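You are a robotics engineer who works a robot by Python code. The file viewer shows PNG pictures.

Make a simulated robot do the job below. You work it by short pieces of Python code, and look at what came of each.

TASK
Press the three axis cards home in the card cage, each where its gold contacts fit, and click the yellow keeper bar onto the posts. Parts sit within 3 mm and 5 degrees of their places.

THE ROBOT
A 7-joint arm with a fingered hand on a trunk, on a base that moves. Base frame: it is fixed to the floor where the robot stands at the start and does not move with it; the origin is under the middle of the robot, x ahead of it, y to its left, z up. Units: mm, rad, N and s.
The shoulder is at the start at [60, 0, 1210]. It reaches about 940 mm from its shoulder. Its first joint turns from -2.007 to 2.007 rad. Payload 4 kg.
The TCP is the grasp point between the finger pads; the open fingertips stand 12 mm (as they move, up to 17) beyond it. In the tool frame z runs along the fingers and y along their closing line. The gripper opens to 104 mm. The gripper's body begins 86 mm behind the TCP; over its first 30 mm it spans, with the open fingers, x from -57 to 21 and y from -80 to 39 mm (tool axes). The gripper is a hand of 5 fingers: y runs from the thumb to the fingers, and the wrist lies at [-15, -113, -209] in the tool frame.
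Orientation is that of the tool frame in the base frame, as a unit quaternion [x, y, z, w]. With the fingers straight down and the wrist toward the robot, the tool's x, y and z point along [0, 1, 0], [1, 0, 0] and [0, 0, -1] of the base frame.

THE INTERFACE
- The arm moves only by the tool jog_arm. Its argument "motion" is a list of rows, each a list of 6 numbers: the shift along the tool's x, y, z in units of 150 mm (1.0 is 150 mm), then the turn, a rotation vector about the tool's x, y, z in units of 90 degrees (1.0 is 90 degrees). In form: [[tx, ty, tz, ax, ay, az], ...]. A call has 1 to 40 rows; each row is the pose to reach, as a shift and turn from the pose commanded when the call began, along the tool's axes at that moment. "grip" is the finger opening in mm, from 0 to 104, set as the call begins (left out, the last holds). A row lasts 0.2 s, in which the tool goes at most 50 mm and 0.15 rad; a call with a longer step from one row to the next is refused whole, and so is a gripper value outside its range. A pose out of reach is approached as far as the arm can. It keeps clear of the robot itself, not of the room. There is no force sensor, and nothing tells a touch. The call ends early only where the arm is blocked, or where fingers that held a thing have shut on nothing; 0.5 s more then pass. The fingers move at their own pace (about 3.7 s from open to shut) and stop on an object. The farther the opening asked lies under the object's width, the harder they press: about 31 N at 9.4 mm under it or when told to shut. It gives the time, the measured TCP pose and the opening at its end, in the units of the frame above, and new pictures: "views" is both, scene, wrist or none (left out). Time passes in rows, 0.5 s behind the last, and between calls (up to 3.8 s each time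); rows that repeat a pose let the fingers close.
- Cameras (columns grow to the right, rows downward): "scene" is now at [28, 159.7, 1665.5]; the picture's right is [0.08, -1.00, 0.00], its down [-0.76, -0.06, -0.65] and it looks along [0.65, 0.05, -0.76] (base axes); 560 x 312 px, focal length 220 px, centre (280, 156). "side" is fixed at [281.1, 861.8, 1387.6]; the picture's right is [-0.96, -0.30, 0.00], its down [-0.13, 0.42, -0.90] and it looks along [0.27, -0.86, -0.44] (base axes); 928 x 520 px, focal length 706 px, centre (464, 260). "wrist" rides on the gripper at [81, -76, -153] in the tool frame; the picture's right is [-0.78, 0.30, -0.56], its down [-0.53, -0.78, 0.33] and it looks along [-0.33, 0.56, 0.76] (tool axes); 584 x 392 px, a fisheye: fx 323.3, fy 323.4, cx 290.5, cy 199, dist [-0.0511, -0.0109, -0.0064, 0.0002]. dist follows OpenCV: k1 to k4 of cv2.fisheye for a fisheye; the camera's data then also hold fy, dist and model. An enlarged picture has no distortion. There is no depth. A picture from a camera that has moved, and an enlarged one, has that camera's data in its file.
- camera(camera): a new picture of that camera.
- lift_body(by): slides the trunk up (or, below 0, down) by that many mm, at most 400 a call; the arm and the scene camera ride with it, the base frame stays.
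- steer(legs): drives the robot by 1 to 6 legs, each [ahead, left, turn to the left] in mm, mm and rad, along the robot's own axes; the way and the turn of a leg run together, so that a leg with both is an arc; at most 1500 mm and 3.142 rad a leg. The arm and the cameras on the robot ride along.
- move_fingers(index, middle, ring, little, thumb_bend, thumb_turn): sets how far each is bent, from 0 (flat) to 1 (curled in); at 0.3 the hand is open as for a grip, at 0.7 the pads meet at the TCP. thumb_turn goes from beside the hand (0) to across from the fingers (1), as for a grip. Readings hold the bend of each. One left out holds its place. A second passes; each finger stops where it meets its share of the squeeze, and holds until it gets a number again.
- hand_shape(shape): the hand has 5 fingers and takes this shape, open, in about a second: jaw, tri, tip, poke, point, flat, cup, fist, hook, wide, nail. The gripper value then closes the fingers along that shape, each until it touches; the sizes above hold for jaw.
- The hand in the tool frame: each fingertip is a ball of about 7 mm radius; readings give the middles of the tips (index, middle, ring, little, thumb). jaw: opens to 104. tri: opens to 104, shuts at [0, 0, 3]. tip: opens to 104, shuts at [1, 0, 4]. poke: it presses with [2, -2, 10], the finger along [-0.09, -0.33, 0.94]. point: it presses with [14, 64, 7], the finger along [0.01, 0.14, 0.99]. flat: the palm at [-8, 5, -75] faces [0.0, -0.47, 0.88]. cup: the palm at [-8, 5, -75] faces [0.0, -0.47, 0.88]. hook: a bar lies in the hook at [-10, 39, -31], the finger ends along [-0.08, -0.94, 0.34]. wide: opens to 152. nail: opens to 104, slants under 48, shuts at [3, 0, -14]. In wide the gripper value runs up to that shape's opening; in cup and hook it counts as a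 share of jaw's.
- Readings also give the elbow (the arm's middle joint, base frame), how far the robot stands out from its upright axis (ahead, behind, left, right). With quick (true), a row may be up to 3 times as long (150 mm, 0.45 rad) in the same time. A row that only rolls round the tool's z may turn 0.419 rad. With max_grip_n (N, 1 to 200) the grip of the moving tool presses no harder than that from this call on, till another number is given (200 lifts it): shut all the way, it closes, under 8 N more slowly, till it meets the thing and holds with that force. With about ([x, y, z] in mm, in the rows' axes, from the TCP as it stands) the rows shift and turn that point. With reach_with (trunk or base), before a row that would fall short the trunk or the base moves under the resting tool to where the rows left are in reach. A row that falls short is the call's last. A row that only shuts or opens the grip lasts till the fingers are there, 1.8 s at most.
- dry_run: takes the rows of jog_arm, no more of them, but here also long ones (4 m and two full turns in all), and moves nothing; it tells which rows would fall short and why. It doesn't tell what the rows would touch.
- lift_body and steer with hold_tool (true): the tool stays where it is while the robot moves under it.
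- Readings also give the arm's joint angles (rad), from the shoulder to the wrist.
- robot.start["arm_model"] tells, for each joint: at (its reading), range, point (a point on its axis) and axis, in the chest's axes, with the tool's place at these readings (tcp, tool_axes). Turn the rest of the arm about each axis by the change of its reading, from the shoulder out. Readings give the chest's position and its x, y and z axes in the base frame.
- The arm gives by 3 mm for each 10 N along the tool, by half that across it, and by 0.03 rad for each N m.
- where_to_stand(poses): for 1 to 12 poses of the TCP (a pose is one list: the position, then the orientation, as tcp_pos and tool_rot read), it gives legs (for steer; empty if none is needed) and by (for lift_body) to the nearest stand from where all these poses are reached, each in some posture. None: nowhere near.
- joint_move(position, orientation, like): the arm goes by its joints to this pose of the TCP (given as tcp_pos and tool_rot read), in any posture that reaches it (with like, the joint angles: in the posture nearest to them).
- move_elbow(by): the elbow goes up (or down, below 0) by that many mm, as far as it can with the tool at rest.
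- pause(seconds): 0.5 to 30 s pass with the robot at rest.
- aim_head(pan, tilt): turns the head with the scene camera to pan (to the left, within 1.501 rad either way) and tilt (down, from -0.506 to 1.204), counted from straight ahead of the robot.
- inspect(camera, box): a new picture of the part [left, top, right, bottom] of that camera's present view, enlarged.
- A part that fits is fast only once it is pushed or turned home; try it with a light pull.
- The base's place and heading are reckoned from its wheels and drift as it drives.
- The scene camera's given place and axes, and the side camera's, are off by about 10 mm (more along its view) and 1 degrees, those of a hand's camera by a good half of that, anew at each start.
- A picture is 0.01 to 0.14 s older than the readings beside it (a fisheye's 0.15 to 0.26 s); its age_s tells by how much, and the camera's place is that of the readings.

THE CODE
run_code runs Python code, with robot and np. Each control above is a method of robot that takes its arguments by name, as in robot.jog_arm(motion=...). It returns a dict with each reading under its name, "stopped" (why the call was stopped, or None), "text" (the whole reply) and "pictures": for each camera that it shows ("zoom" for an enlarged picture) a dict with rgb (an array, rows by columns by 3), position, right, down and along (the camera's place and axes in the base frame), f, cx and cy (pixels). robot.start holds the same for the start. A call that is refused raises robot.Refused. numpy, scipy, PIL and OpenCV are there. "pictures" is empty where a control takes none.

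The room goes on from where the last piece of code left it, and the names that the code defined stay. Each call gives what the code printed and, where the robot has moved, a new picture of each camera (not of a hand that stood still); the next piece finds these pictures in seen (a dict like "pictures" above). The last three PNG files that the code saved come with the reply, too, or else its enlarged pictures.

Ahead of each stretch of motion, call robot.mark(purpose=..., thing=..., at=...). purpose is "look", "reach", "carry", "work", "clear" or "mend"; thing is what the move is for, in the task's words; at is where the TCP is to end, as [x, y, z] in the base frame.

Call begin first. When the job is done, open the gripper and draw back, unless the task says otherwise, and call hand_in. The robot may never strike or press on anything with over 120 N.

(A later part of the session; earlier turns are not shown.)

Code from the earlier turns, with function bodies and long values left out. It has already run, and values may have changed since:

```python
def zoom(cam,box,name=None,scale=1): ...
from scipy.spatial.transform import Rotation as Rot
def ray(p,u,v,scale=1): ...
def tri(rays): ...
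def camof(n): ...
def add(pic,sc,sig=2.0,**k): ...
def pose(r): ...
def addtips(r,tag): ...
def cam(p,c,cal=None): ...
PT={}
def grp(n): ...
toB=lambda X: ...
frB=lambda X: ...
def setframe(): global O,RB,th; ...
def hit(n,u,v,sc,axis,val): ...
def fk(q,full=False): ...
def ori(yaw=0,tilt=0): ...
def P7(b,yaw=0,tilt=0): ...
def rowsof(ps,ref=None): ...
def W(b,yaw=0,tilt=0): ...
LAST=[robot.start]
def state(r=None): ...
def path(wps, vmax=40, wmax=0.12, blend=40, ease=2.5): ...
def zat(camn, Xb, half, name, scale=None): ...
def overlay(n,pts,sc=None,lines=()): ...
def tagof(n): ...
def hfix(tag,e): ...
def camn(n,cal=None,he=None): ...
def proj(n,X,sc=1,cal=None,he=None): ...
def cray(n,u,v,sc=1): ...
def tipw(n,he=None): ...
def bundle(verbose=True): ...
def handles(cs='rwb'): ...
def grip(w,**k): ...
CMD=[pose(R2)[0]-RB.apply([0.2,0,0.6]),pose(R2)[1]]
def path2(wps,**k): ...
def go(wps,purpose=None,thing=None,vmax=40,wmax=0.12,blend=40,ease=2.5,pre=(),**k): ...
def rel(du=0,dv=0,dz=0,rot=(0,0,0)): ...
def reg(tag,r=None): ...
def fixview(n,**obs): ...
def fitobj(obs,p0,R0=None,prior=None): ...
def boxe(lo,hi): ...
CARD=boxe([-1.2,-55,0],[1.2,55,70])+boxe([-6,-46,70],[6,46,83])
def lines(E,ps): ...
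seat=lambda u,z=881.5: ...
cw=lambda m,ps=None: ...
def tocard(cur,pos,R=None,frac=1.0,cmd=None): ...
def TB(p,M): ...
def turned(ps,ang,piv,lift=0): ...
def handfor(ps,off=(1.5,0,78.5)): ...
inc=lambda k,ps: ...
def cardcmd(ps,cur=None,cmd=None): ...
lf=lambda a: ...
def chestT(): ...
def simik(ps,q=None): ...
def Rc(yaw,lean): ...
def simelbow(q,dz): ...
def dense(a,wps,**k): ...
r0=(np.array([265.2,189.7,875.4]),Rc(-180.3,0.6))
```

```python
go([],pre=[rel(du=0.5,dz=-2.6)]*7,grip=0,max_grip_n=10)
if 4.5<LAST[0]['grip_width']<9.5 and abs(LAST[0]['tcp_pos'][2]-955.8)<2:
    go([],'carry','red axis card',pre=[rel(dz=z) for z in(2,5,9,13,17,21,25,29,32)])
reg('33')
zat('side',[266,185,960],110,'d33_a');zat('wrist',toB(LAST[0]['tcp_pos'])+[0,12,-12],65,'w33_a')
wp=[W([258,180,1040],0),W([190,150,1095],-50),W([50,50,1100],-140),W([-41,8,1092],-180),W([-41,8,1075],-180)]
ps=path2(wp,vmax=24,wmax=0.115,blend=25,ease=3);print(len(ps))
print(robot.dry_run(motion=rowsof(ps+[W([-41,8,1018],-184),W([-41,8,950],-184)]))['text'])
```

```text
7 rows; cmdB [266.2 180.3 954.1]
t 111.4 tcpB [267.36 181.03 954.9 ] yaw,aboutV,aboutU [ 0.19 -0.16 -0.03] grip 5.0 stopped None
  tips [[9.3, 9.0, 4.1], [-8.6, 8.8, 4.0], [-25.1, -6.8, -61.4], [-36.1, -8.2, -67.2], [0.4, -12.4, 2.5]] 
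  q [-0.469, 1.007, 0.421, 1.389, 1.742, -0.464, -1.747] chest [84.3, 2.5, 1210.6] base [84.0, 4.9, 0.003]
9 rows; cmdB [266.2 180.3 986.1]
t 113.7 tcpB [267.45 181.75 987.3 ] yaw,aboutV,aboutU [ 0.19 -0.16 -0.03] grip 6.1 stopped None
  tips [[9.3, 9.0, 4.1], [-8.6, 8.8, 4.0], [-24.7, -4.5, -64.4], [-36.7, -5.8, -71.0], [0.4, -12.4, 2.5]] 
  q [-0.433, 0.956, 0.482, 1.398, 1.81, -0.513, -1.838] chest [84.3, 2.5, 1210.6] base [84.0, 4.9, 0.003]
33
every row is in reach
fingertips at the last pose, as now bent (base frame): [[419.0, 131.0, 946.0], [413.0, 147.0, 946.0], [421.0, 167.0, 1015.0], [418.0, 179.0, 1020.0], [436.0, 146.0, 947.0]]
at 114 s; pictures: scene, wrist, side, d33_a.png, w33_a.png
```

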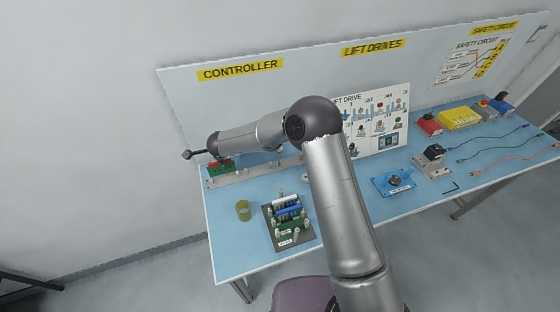

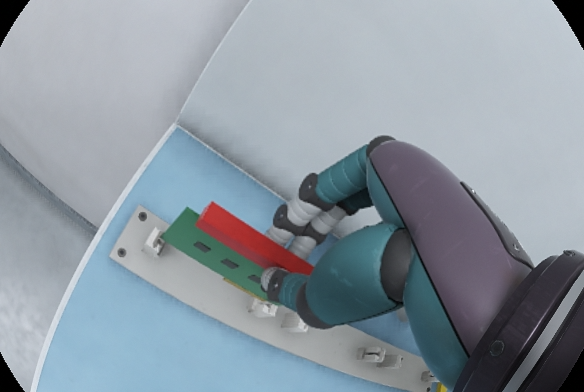

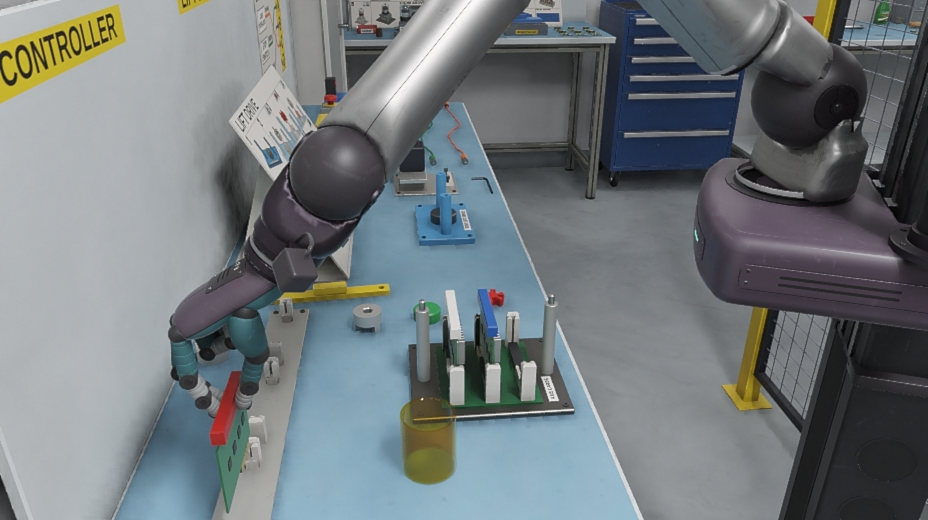

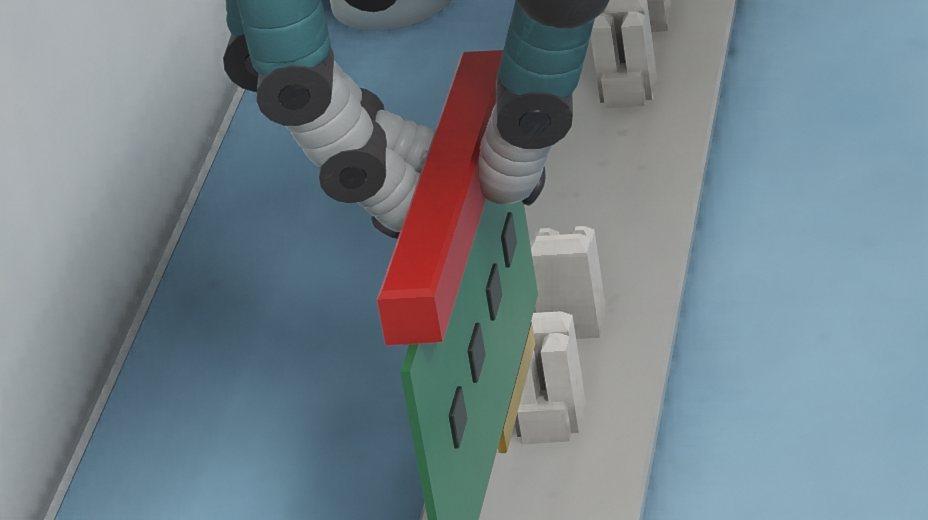

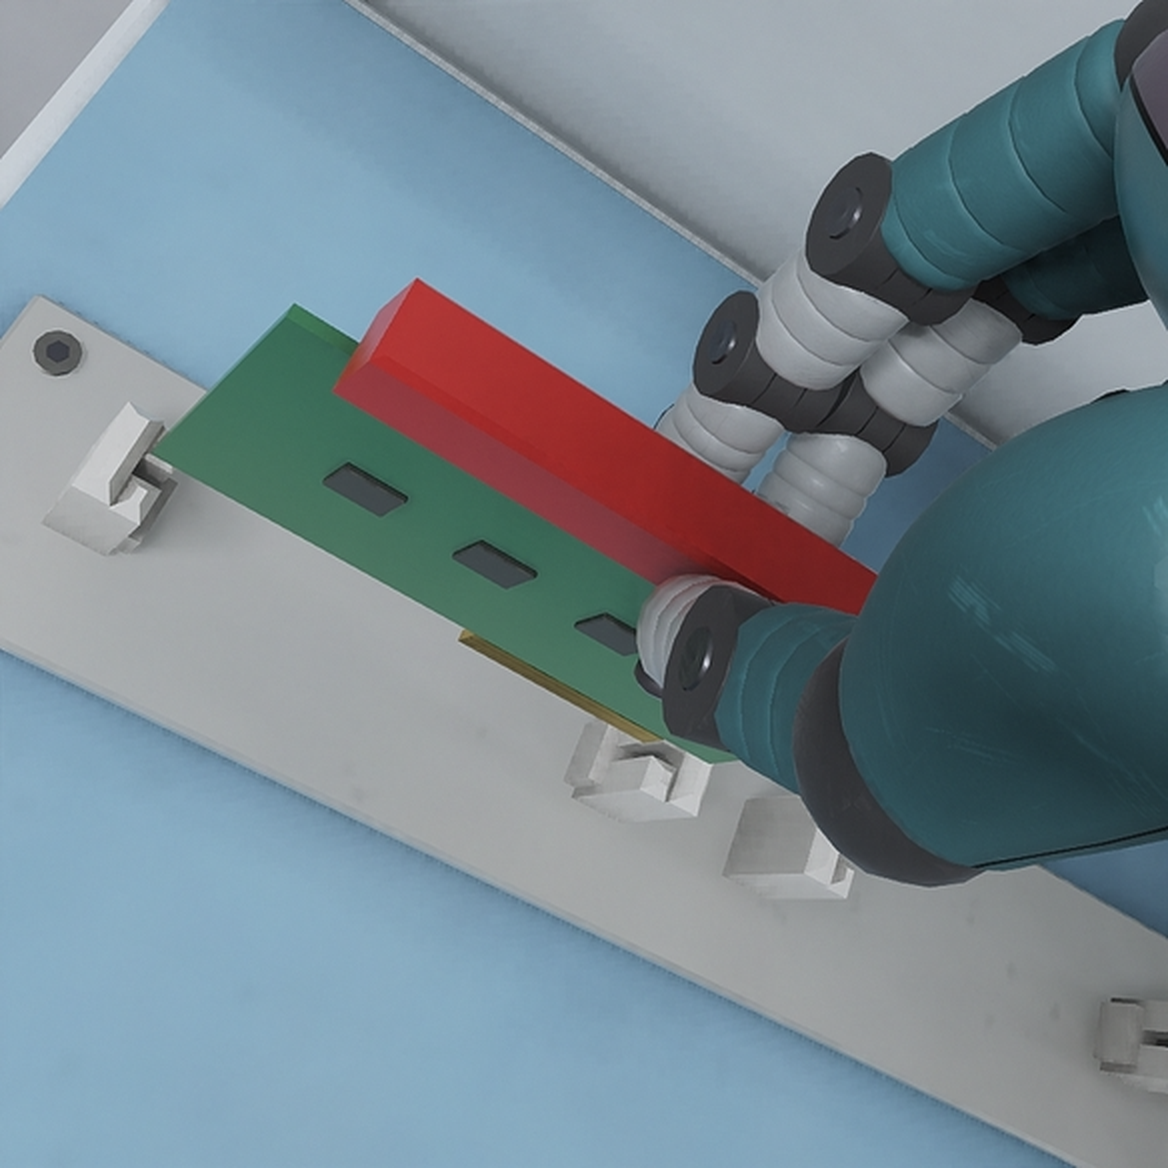

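```python
go(wp,'carry','red axis card',vmax=24,wmax=0.115,blend=25,ease=3);print('elbow',toB(LAST[0]['elbow']))
P,R=pose(LAST[0])
if not LAST[0]['stopped'] and np.linalg.norm(P-CMD[0])<5 and (R.inv()*CMD[1]).magnitude()<.03 and LAST[0]['grip_width']>4:
    go([W([-42,8,1018],-180)],vmax=16,ease=2)
reg('34')
zat('side',[-42,0,965],130,'d34_a');zat('wrist',[-42,-10,950],85,'w34_a');zat('scene',[-42,0,945],130,'s34_a')
```

```text
33 rows; cmdB [ -41.    8. 1075.]
t 121.0 tcpB [ -39.73   11.53 1075.5 ] yaw,aboutV,aboutU [-179.87    0.03   -0.16] grip 6.1 stopped None
  tips [[9.4, 10.7, 4.6], [-9.4, 9.1, 4.1], [-25.5, -3.5, -66.2], [-37.1, -5.1, -70.5], [0.4, -12.4, 2.5]] 
  q [0.215, 0.707, 0.946, 1.803, 2.81, -1.55, 0.501] chest [83.8, 1.3, 1210.7] base [84.0, 4.9, 0.003]
elbow [-166.63 -138.98 1475.  ]
6 rows; cmdB [ -42.    8. 1018.]
t 122.6 tcpB [ -41.41    8.34 1019.5 ] yaw,aboutV,aboutU [-179.87    0.1    -0.06] grip 6.1 stopped None
  tips [[9.4, 10.7, 4.6], [-9.4, 9.1, 4.1], [-25.5, -3.5, -66.2], [-37.1, -5.1, -70.5], [0.4, -12.4, 2.5]] 
  q [0.241, 0.887, 0.991, 1.833, 2.656, -1.47, 0.607] chest [85.2, 2.1, 1209.2] base [84.0, 4.9, 0.003]
at 123 s; pictures: scene, wrist, side, d34_a.png, w34_a.png, s34_a.png
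```

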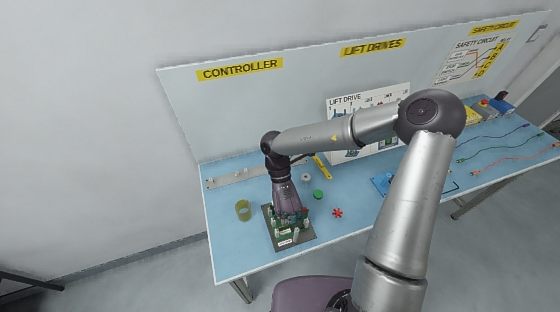

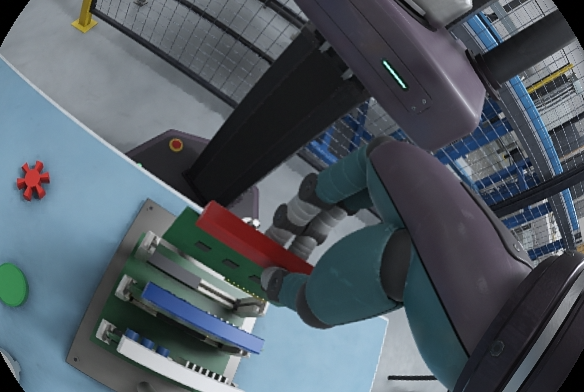

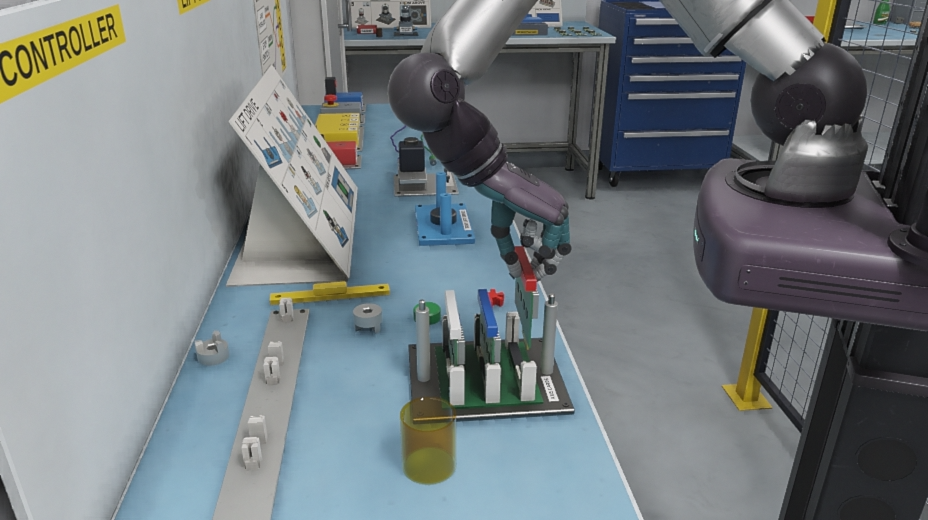

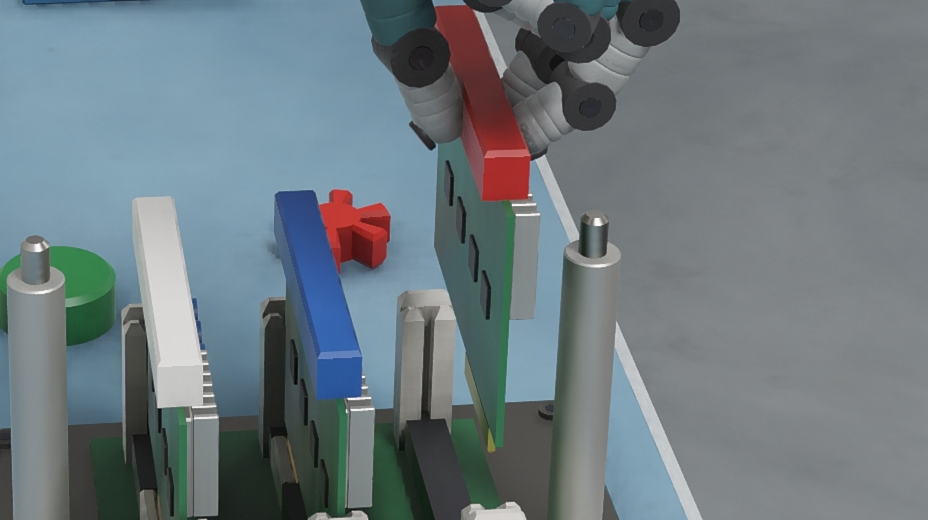

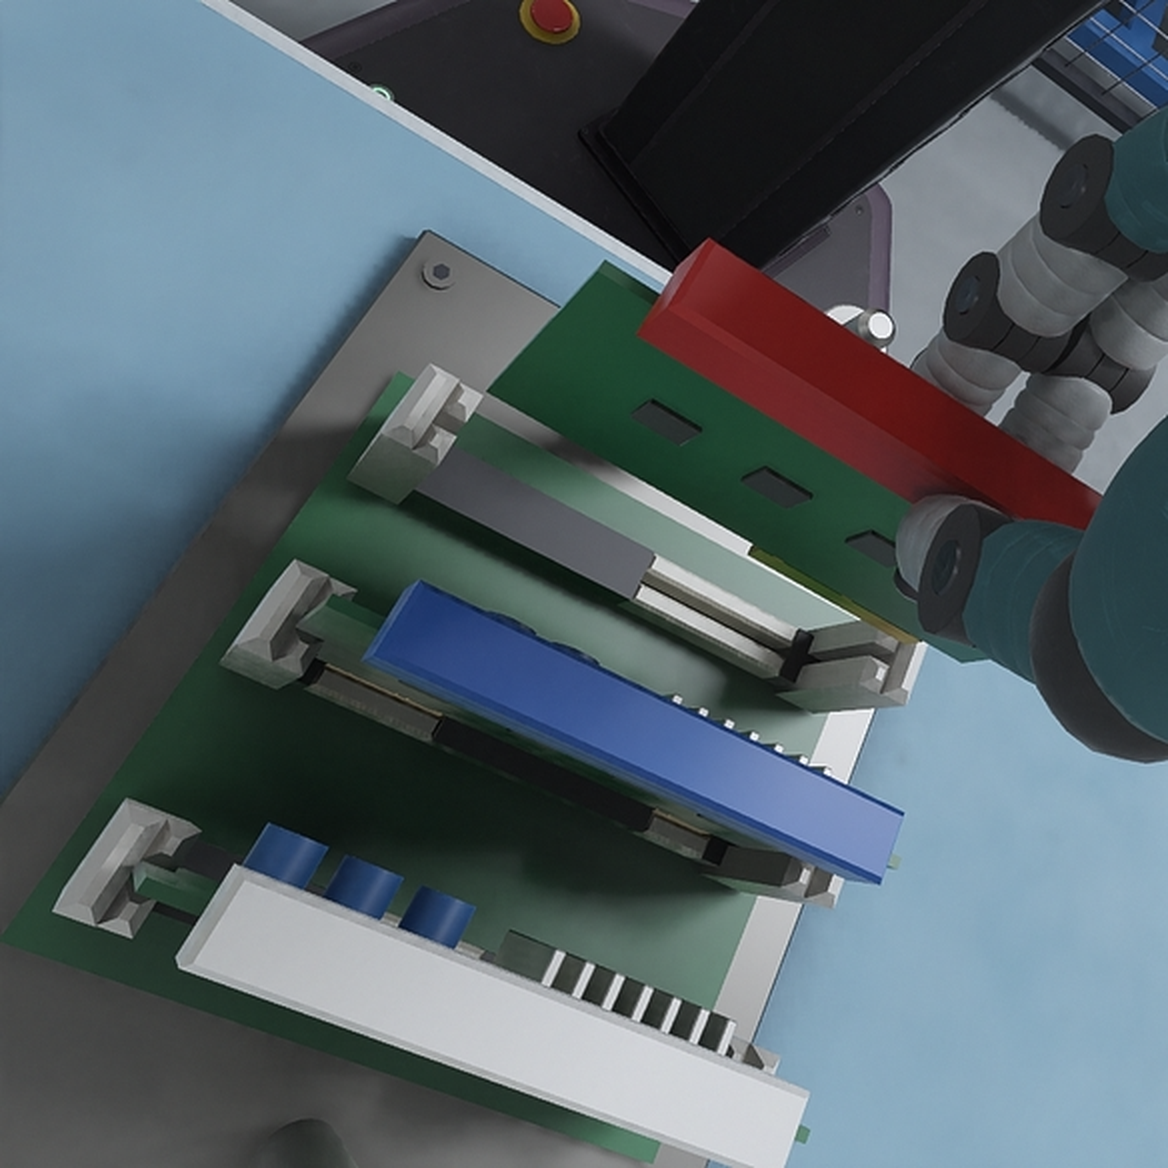

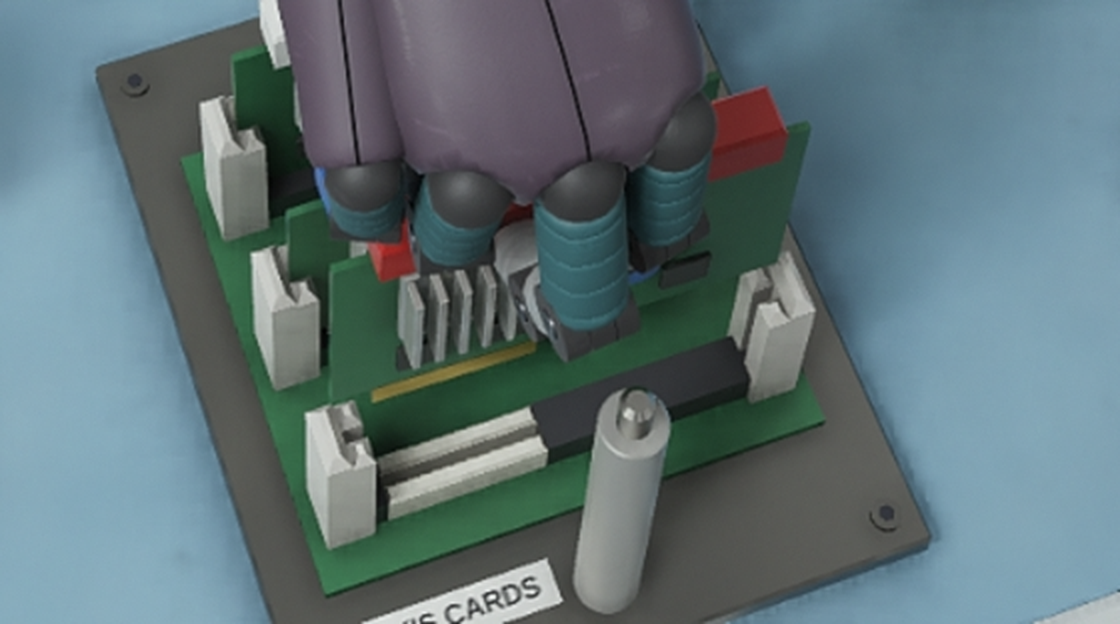

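```python
for k,(u,m) in {'k1':(0.6,[-6,-46,83]),'k2':(0.6,[-6,46,83]),'k3':(0.6,[6,46,83]),'k4':(42.5,[-6,46,83]),'k5':(0.6,[6,-46,70])}.items():PT[k]=frB(cw(m,seat(u,882)))
fixview('w34_a',scrNR=(440,271),pinN=(880,327),k1=(421,581),k2=(905,813),k3=(881,884),k4=(809,1093),k5=(363,660))
fixview('s34_a',scrFL=(134,80),scrNR=(886,513))
cp=fitobj([('d34_a',[-1.2,55,0],(503,446)),('d34_a',[-1.2,55,70],(515,217)),('d34_a',[-6,46,70],(529,199)),('d34_a',[6,46,70],(483,201)),('d34_a',[-6,46,83],(530,155)),('d34_a',[6,46,83],(484,157)),('d34_a',[1.2,-55,0],(434,246)),
('s34_a',[-1.2,55,0],(332,404)),('s34_a',[-1.2,55,70],(332,270)),('s34_a',[-1.2,-55,70],(811,128)),('s34_a',[-6,46,70],(381,283)),('s34_a',[-6,-46,70],(783,160)),('s34_a',[6,-46,83],(767,86)),
('w34_a',[6,-46,70],(638,332)),('w34_a',[-6,-46,83],(709,238)),('w34_a',[-1.2,-55,70],(605,260)),('w34_a',[1.2,55,0],(963,663)),('w34_a',[1.2,-55,0],(487,392))],[-42,0,940])
for nm,a in {'gR_railN':[cray('d_c2',349,264),cray('s34_a',770,305,2)],'gR_railF':[cray('d_c2',286,268),cray('s34_a',757,271,2)],'gL_railN':[cray('d_c3',630,115),cray('s34_a',356,446,2)],'gL_railF':[cray('d_c3',579,117),cray('s34_a',345,405,2)]}.items():
    x,e=tri(a);print(nm,toB(x),e)
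```

```text
hand err [-2.63  0.12  3.12] [ 0.05 -0.09  0.11] res 3.0431283302448264
shift s34_a [[ 1.61 -3.31]
 [ 0.67 -2.06]]
pos [-42.78   3.73 941.13] rot(u,v,z) [ 0.51  0.14 -1.38] res [2.2 1.3 0.3 0.3 1.1 1.  2.3 2.8 1.9 1.  3.5 2.6 2.9 2.9 2.4 3.  6.6 1.6]
gR_railN [-46.16 -51.5  920.69] [0.0, 0.0]
gR_railF [-36.85 -52.24 920.02] [0.1, 0.1]
gL_railN [-45.83  53.35 919.93] [0.0, 0.0]
gL_railF [-35.96  52.73 919.88] [0.2, 0.2]
at 123 s; pictures: none, as the robot has not moved
```

```python
go([tocard(cp,[-41.2,0.4,927],Rc(-0.2,0))],vmax=5,ease=1.2)
reg('35')
zat('side',[-42,0,955],130,'d35_a');zat('scene',[-42,0,940],130,'s35_a')
for n in('d35_a','s35_a'):overlay(n,['scrFL','scrNR','pinN'],lines=lines(CARD,seat(-41.2,927)))
```

```text
4 rows; cmdB [ -40.7     5.37 1003.83]
t 123.9 tcpB [ -39.61    6.7  1004.8 ] yaw,aboutV,aboutU [-179.05   -0.26   -0.38] grip 6.1 stopped None
  tips [[9.4, 10.7, 4.6], [-9.4, 9.1, 4.1], [-25.5, -3.5, -66.2], [-37.1, -5.1, -70.5], [0.4, -12.4, 2.5]] 
  q [0.227, 0.916, 0.967, 1.831, 2.623, -1.445, 0.602] chest [85.2, 2.1, 1209.2] base [84.0, 4.9, 0.003]
at 124 s; pictures: scene, wrist, side, d35_a.png, s35_a.png
```

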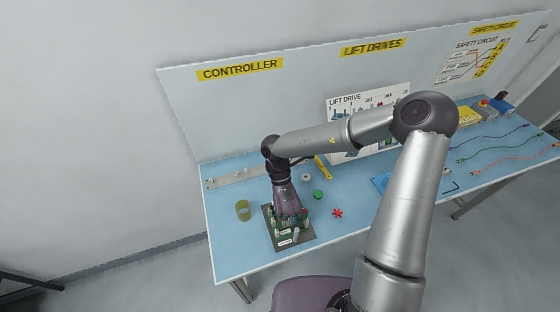

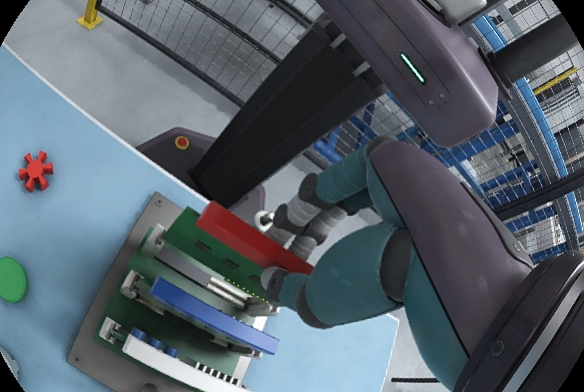

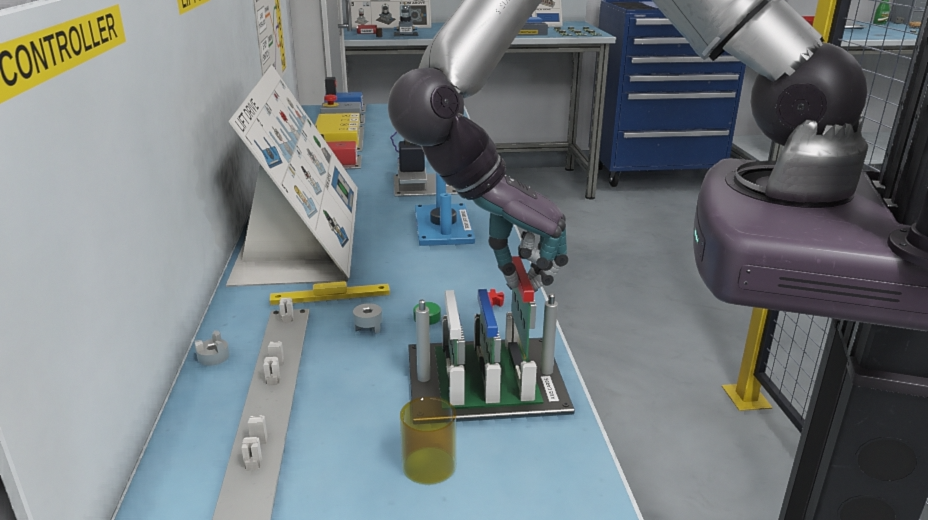

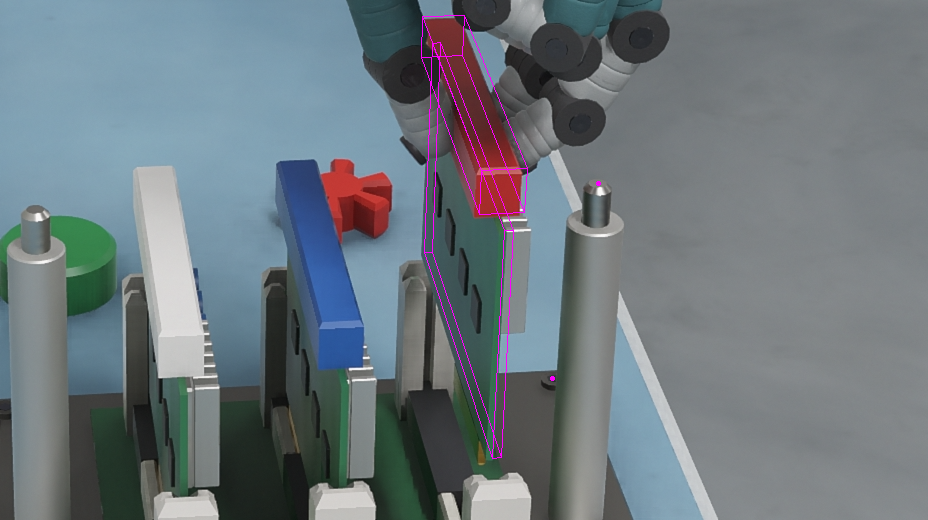

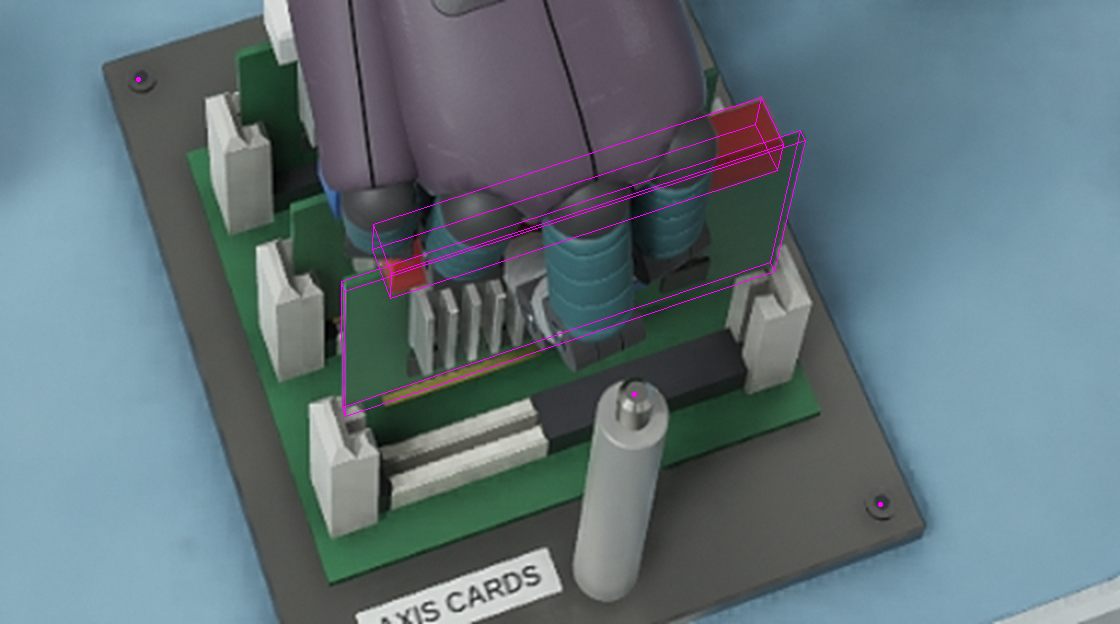

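```python
go([],pre=[rel(-0.8,-0.3,-z) for z in(2,5,8,11,15,20,25,30,34,37,38)])
reg('36')
zat('side',[-42,0,940],110,'d36_a');zat('scene',[-42,0,920],120,'s36_a')
overlay('d36_a',['pinN'],lines=lines(CARD,seat(-41.3,889)))
```

```text
11 rows; cmdB [-41.5    5.07 965.83]
t 126.6 tcpB [-41.85  12.43 972.7 ] yaw,aboutV,aboutU [-178.73    0.19   -0.13] grip 7.2 stopped None
  tips [[8.6, 6.5, 2.7], [-8.8, 8.0, 1.8], [-25.5, -3.5, -66.2], [-37.1, -5.1, -70.5], [-1.3, -13.2, 3.4]] 
  q [0.19, 0.99, 0.92, 1.824, 2.58, -1.393, 0.611] chest [82.0, 3.2, 1209.4] base [83.9, 5.0, 0.003]
at 127 s; pictures: scene, wrist, side, s36_a.png, d36_a.png
```

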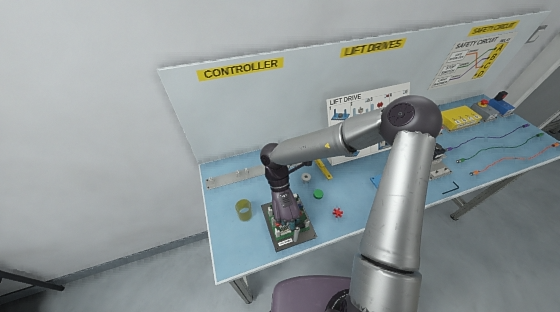

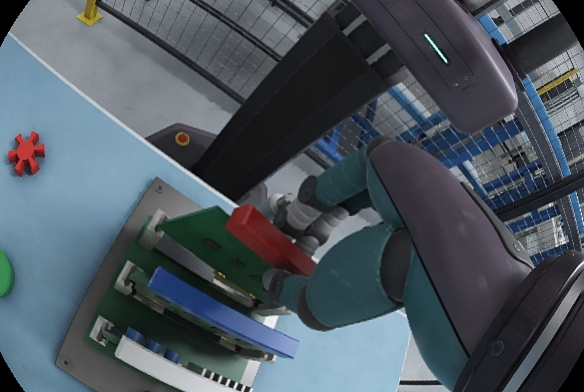

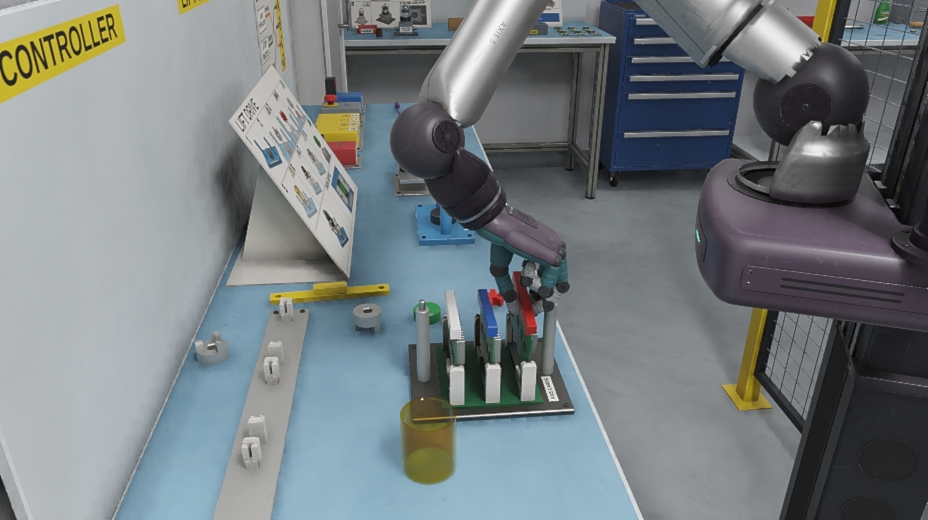

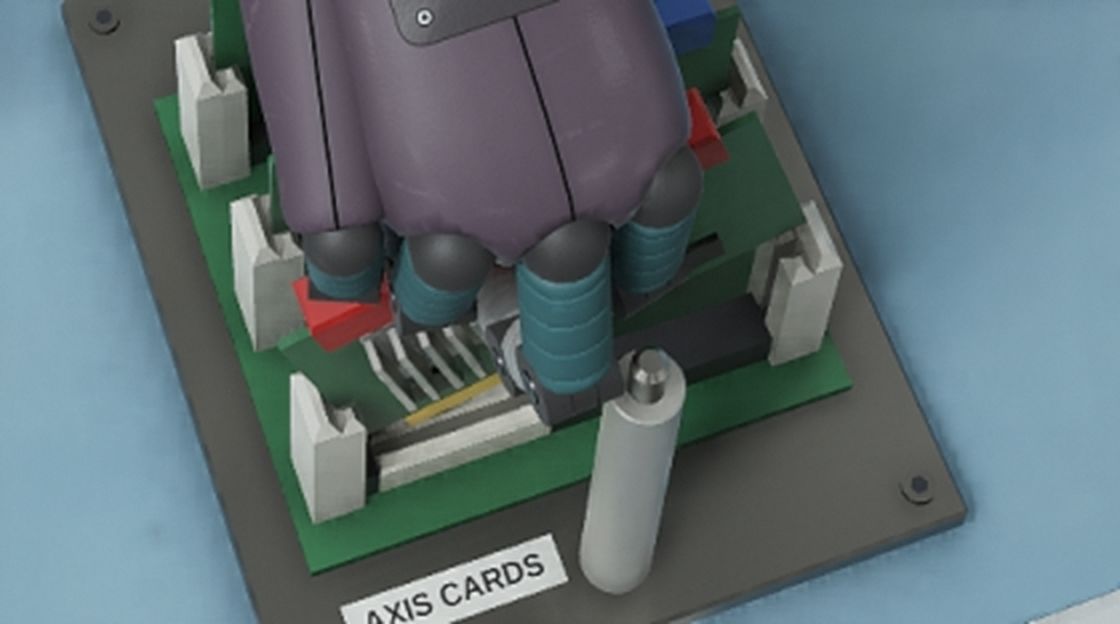

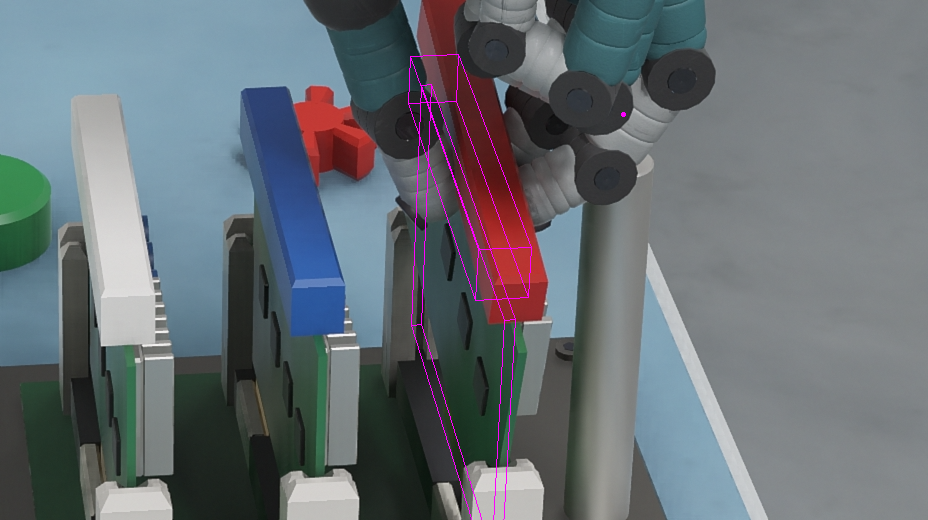

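```python
zat('wrist',[-42,-15,945],70,'w36_a');zat('wrist',[-42,-52,922],22,'w36_b');zat('side',[-42,0,965],110,'d36_b')
```

```text
at 127 s; pictures: w36_a.png, w36_b.png, d36_b.png
```

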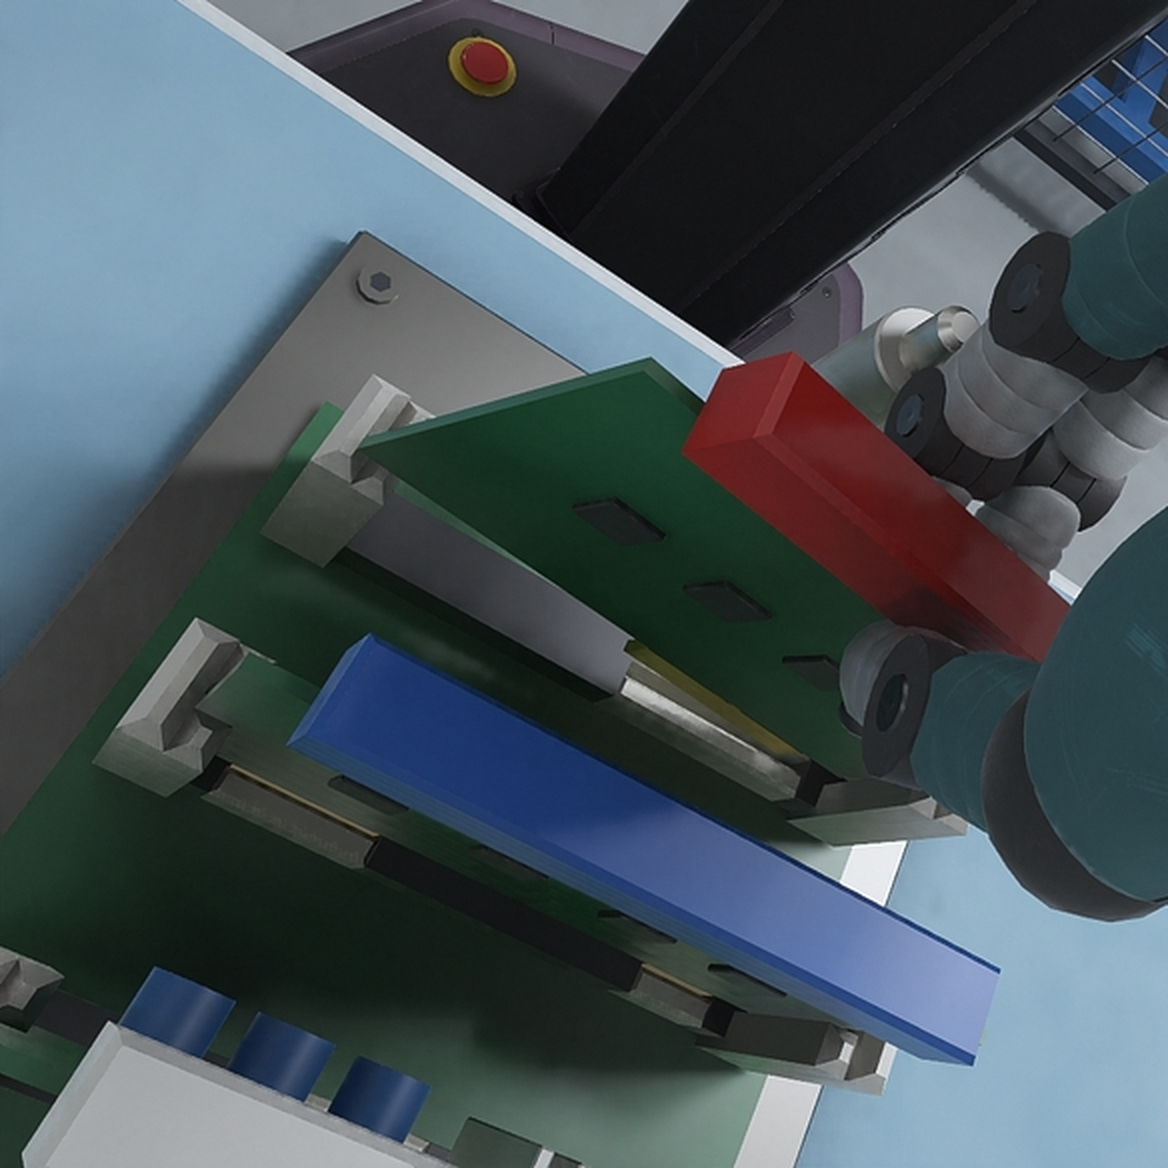

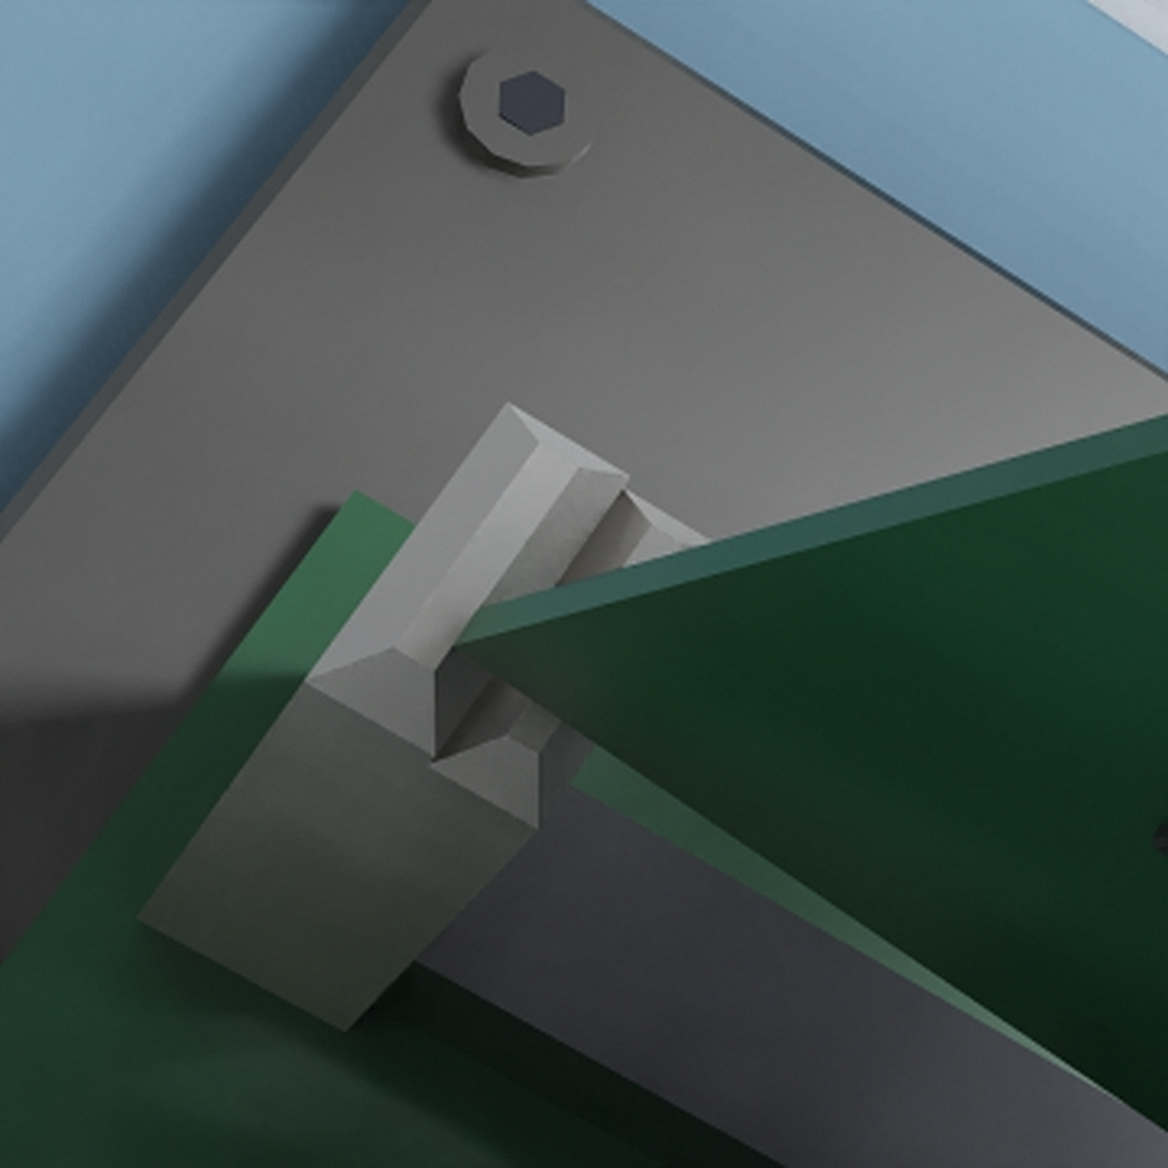

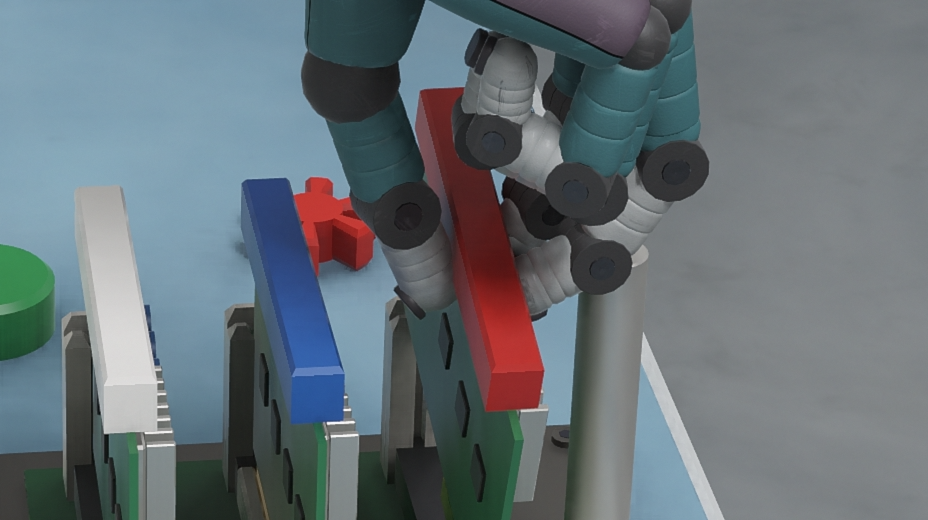

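```python
fixview('w36_a',scrNR=(380,281),pinN=(958,327),k1=(372,633),k2=(1000,969),k3=(974,1065),k5=(287,744))
fixview('s36_a',scrFL=(104,17),scrNR=(919,485))
ct=fitobj([('d36_b',[-1.2,55,70],(523,441)),('d36_b',[-6,46,70],(538,408)),('d36_b',[6,46,70],(486,411)),('d36_b',[-6,46,83],(544,371)),('d36_b',[6,46,83],(490,373)),('d36_b',[6,-46,83],(419,92)),
('s36_a',[-1.2,-55,0],(803,222)),('s36_a',[-1.2,55,70],(281,350)),('s36_a',[-1.2,-55,70],(757,117)),('s36_a',[-6,46,70],(330,352)),('s36_a',[-6,-46,70],(728,157)),('s36_a',[6,46,83],(293,283)),
('w36_a',[6,-46,70],(682,453)),('w36_a',[-6,-46,83],(793,351)),('w36_a',[-1.2,-55,70],(650,357)),('w36_a',[1.2,-55,0],(358,449)),('w36_a',[-6,-46,70],(723,370))],[-42,0,905],Rot.from_euler('x',-17,degrees=True))
print(ct[1].as_euler('xyz',degrees=True))
for k in 'TIM':print(k,inc(k+'36',ct),' before',inc(k+'34',cp))
for m in([0,55,0],[0,-55,0],[0,47,-8],[0,55,30]):print(m,cw(m,ct))
```

```text
hand err [-2.21 -0.82  0.56] [-0.06 -0.16  0.1 ] res 3.7266633371921216
shift s36_a [[ 2.69 -2.51]
 [ 1.22 -2.42]]
pos [-39.78  -4.89 905.99] rot(u,v,z) [ 0.84 -0.33  1.51] res [2.  0.9 1.1 1.5 1.8 2.3 5.2 3.2 0.4 4.9 0.2 4.7 1.9 1.  0.9 3.9 2.1]
[-16.16  -0.34   1.51]
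T [ 9.74 -0.6  66.25]  before [10.84  5.34 78.97]
I [ -9.98 -10.3   64.34]  before [-11.99  -4.33  76.9 ]
M [-11.43   6.18  70.01]  before [-10.92  14.51  77.23]
[0, 55, 0] [-41.08  47.92 890.68]
[0, -55, 0] [-38.48 -57.7  921.3 ]
[0, 47, -8] [-40.79  38.01 885.23]
[0, 55, 30] [-41.47  56.26 919.5 ]
at 127 s; pictures: none, as the robot has not moved
```

```python
def slotpose(phi,zr,u=-41.3,yaw=0):
    f=np.radians(phi);vr=55.5-(110-(zr-917.3)*np.sin(f))/np.cos(f)
    return (np.array([u,vr+55*np.cos(f),zr-55*np.sin(f)]),Rot.from_euler('z',yaw,degrees=True)*Rot.from_euler('x',-phi,degrees=True))
U=list(rel(-1.2,6,6));print(slotpose(16.16,921.3)[0])
ps=[rel(-.5,2.5,3),rel(-1,5,6)]
for phi,zr,u,y in((15.5,922,-40.1,1.3),(14,922.5,-40.4,1),(12,922.7,-40.7,.7),(10,922.7,-41,.4),(8,922.7,-41.2,.2),(6.7,922.7,-41.3,0),(6,922.7,-41.3,0)):
    s=slotpose(phi,zr,u,y);ps.append(tocard(ct,s[0],s[1],cmd=U))
go([],'mend','red axis card',pre=ps);reg('37')
zat('wrist',[-42,-15,945],70,'w37_a');zat('scene',[-42,0,935],120,'s37_a');zat('side',[-42,0,965],120,'d37_a')
overlay('d37_a',[],lines=lines(CARD,s))
```

```text
[-41.3   -5.04 905.99]
9 rows; cmdB [-43.4    4.32 984.6 ]
t 128.7 tcpB [-40.34   5.49 986.4 ] yaw,aboutV,aboutU [179.75   0.36   9.51] grip 7.2 stopped None
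  tips [[8.2, 6.8, 3.5], [-7.8, 7.5, 3.0], [-25.5, -3.5, -66.2], [-37.1, -5.1, -70.5], [0.1, -11.3, 2.1]] 
  q [0.332, 0.995, 0.986, 1.833, 2.641, -1.395, 0.471] chest [84.0, 1.0, 1209.5] base [84.0, 4.9, 0.003]
at 129 s; pictures: scene, wrist, side, w37_a.png, s37_a.png, d37_a.png
```

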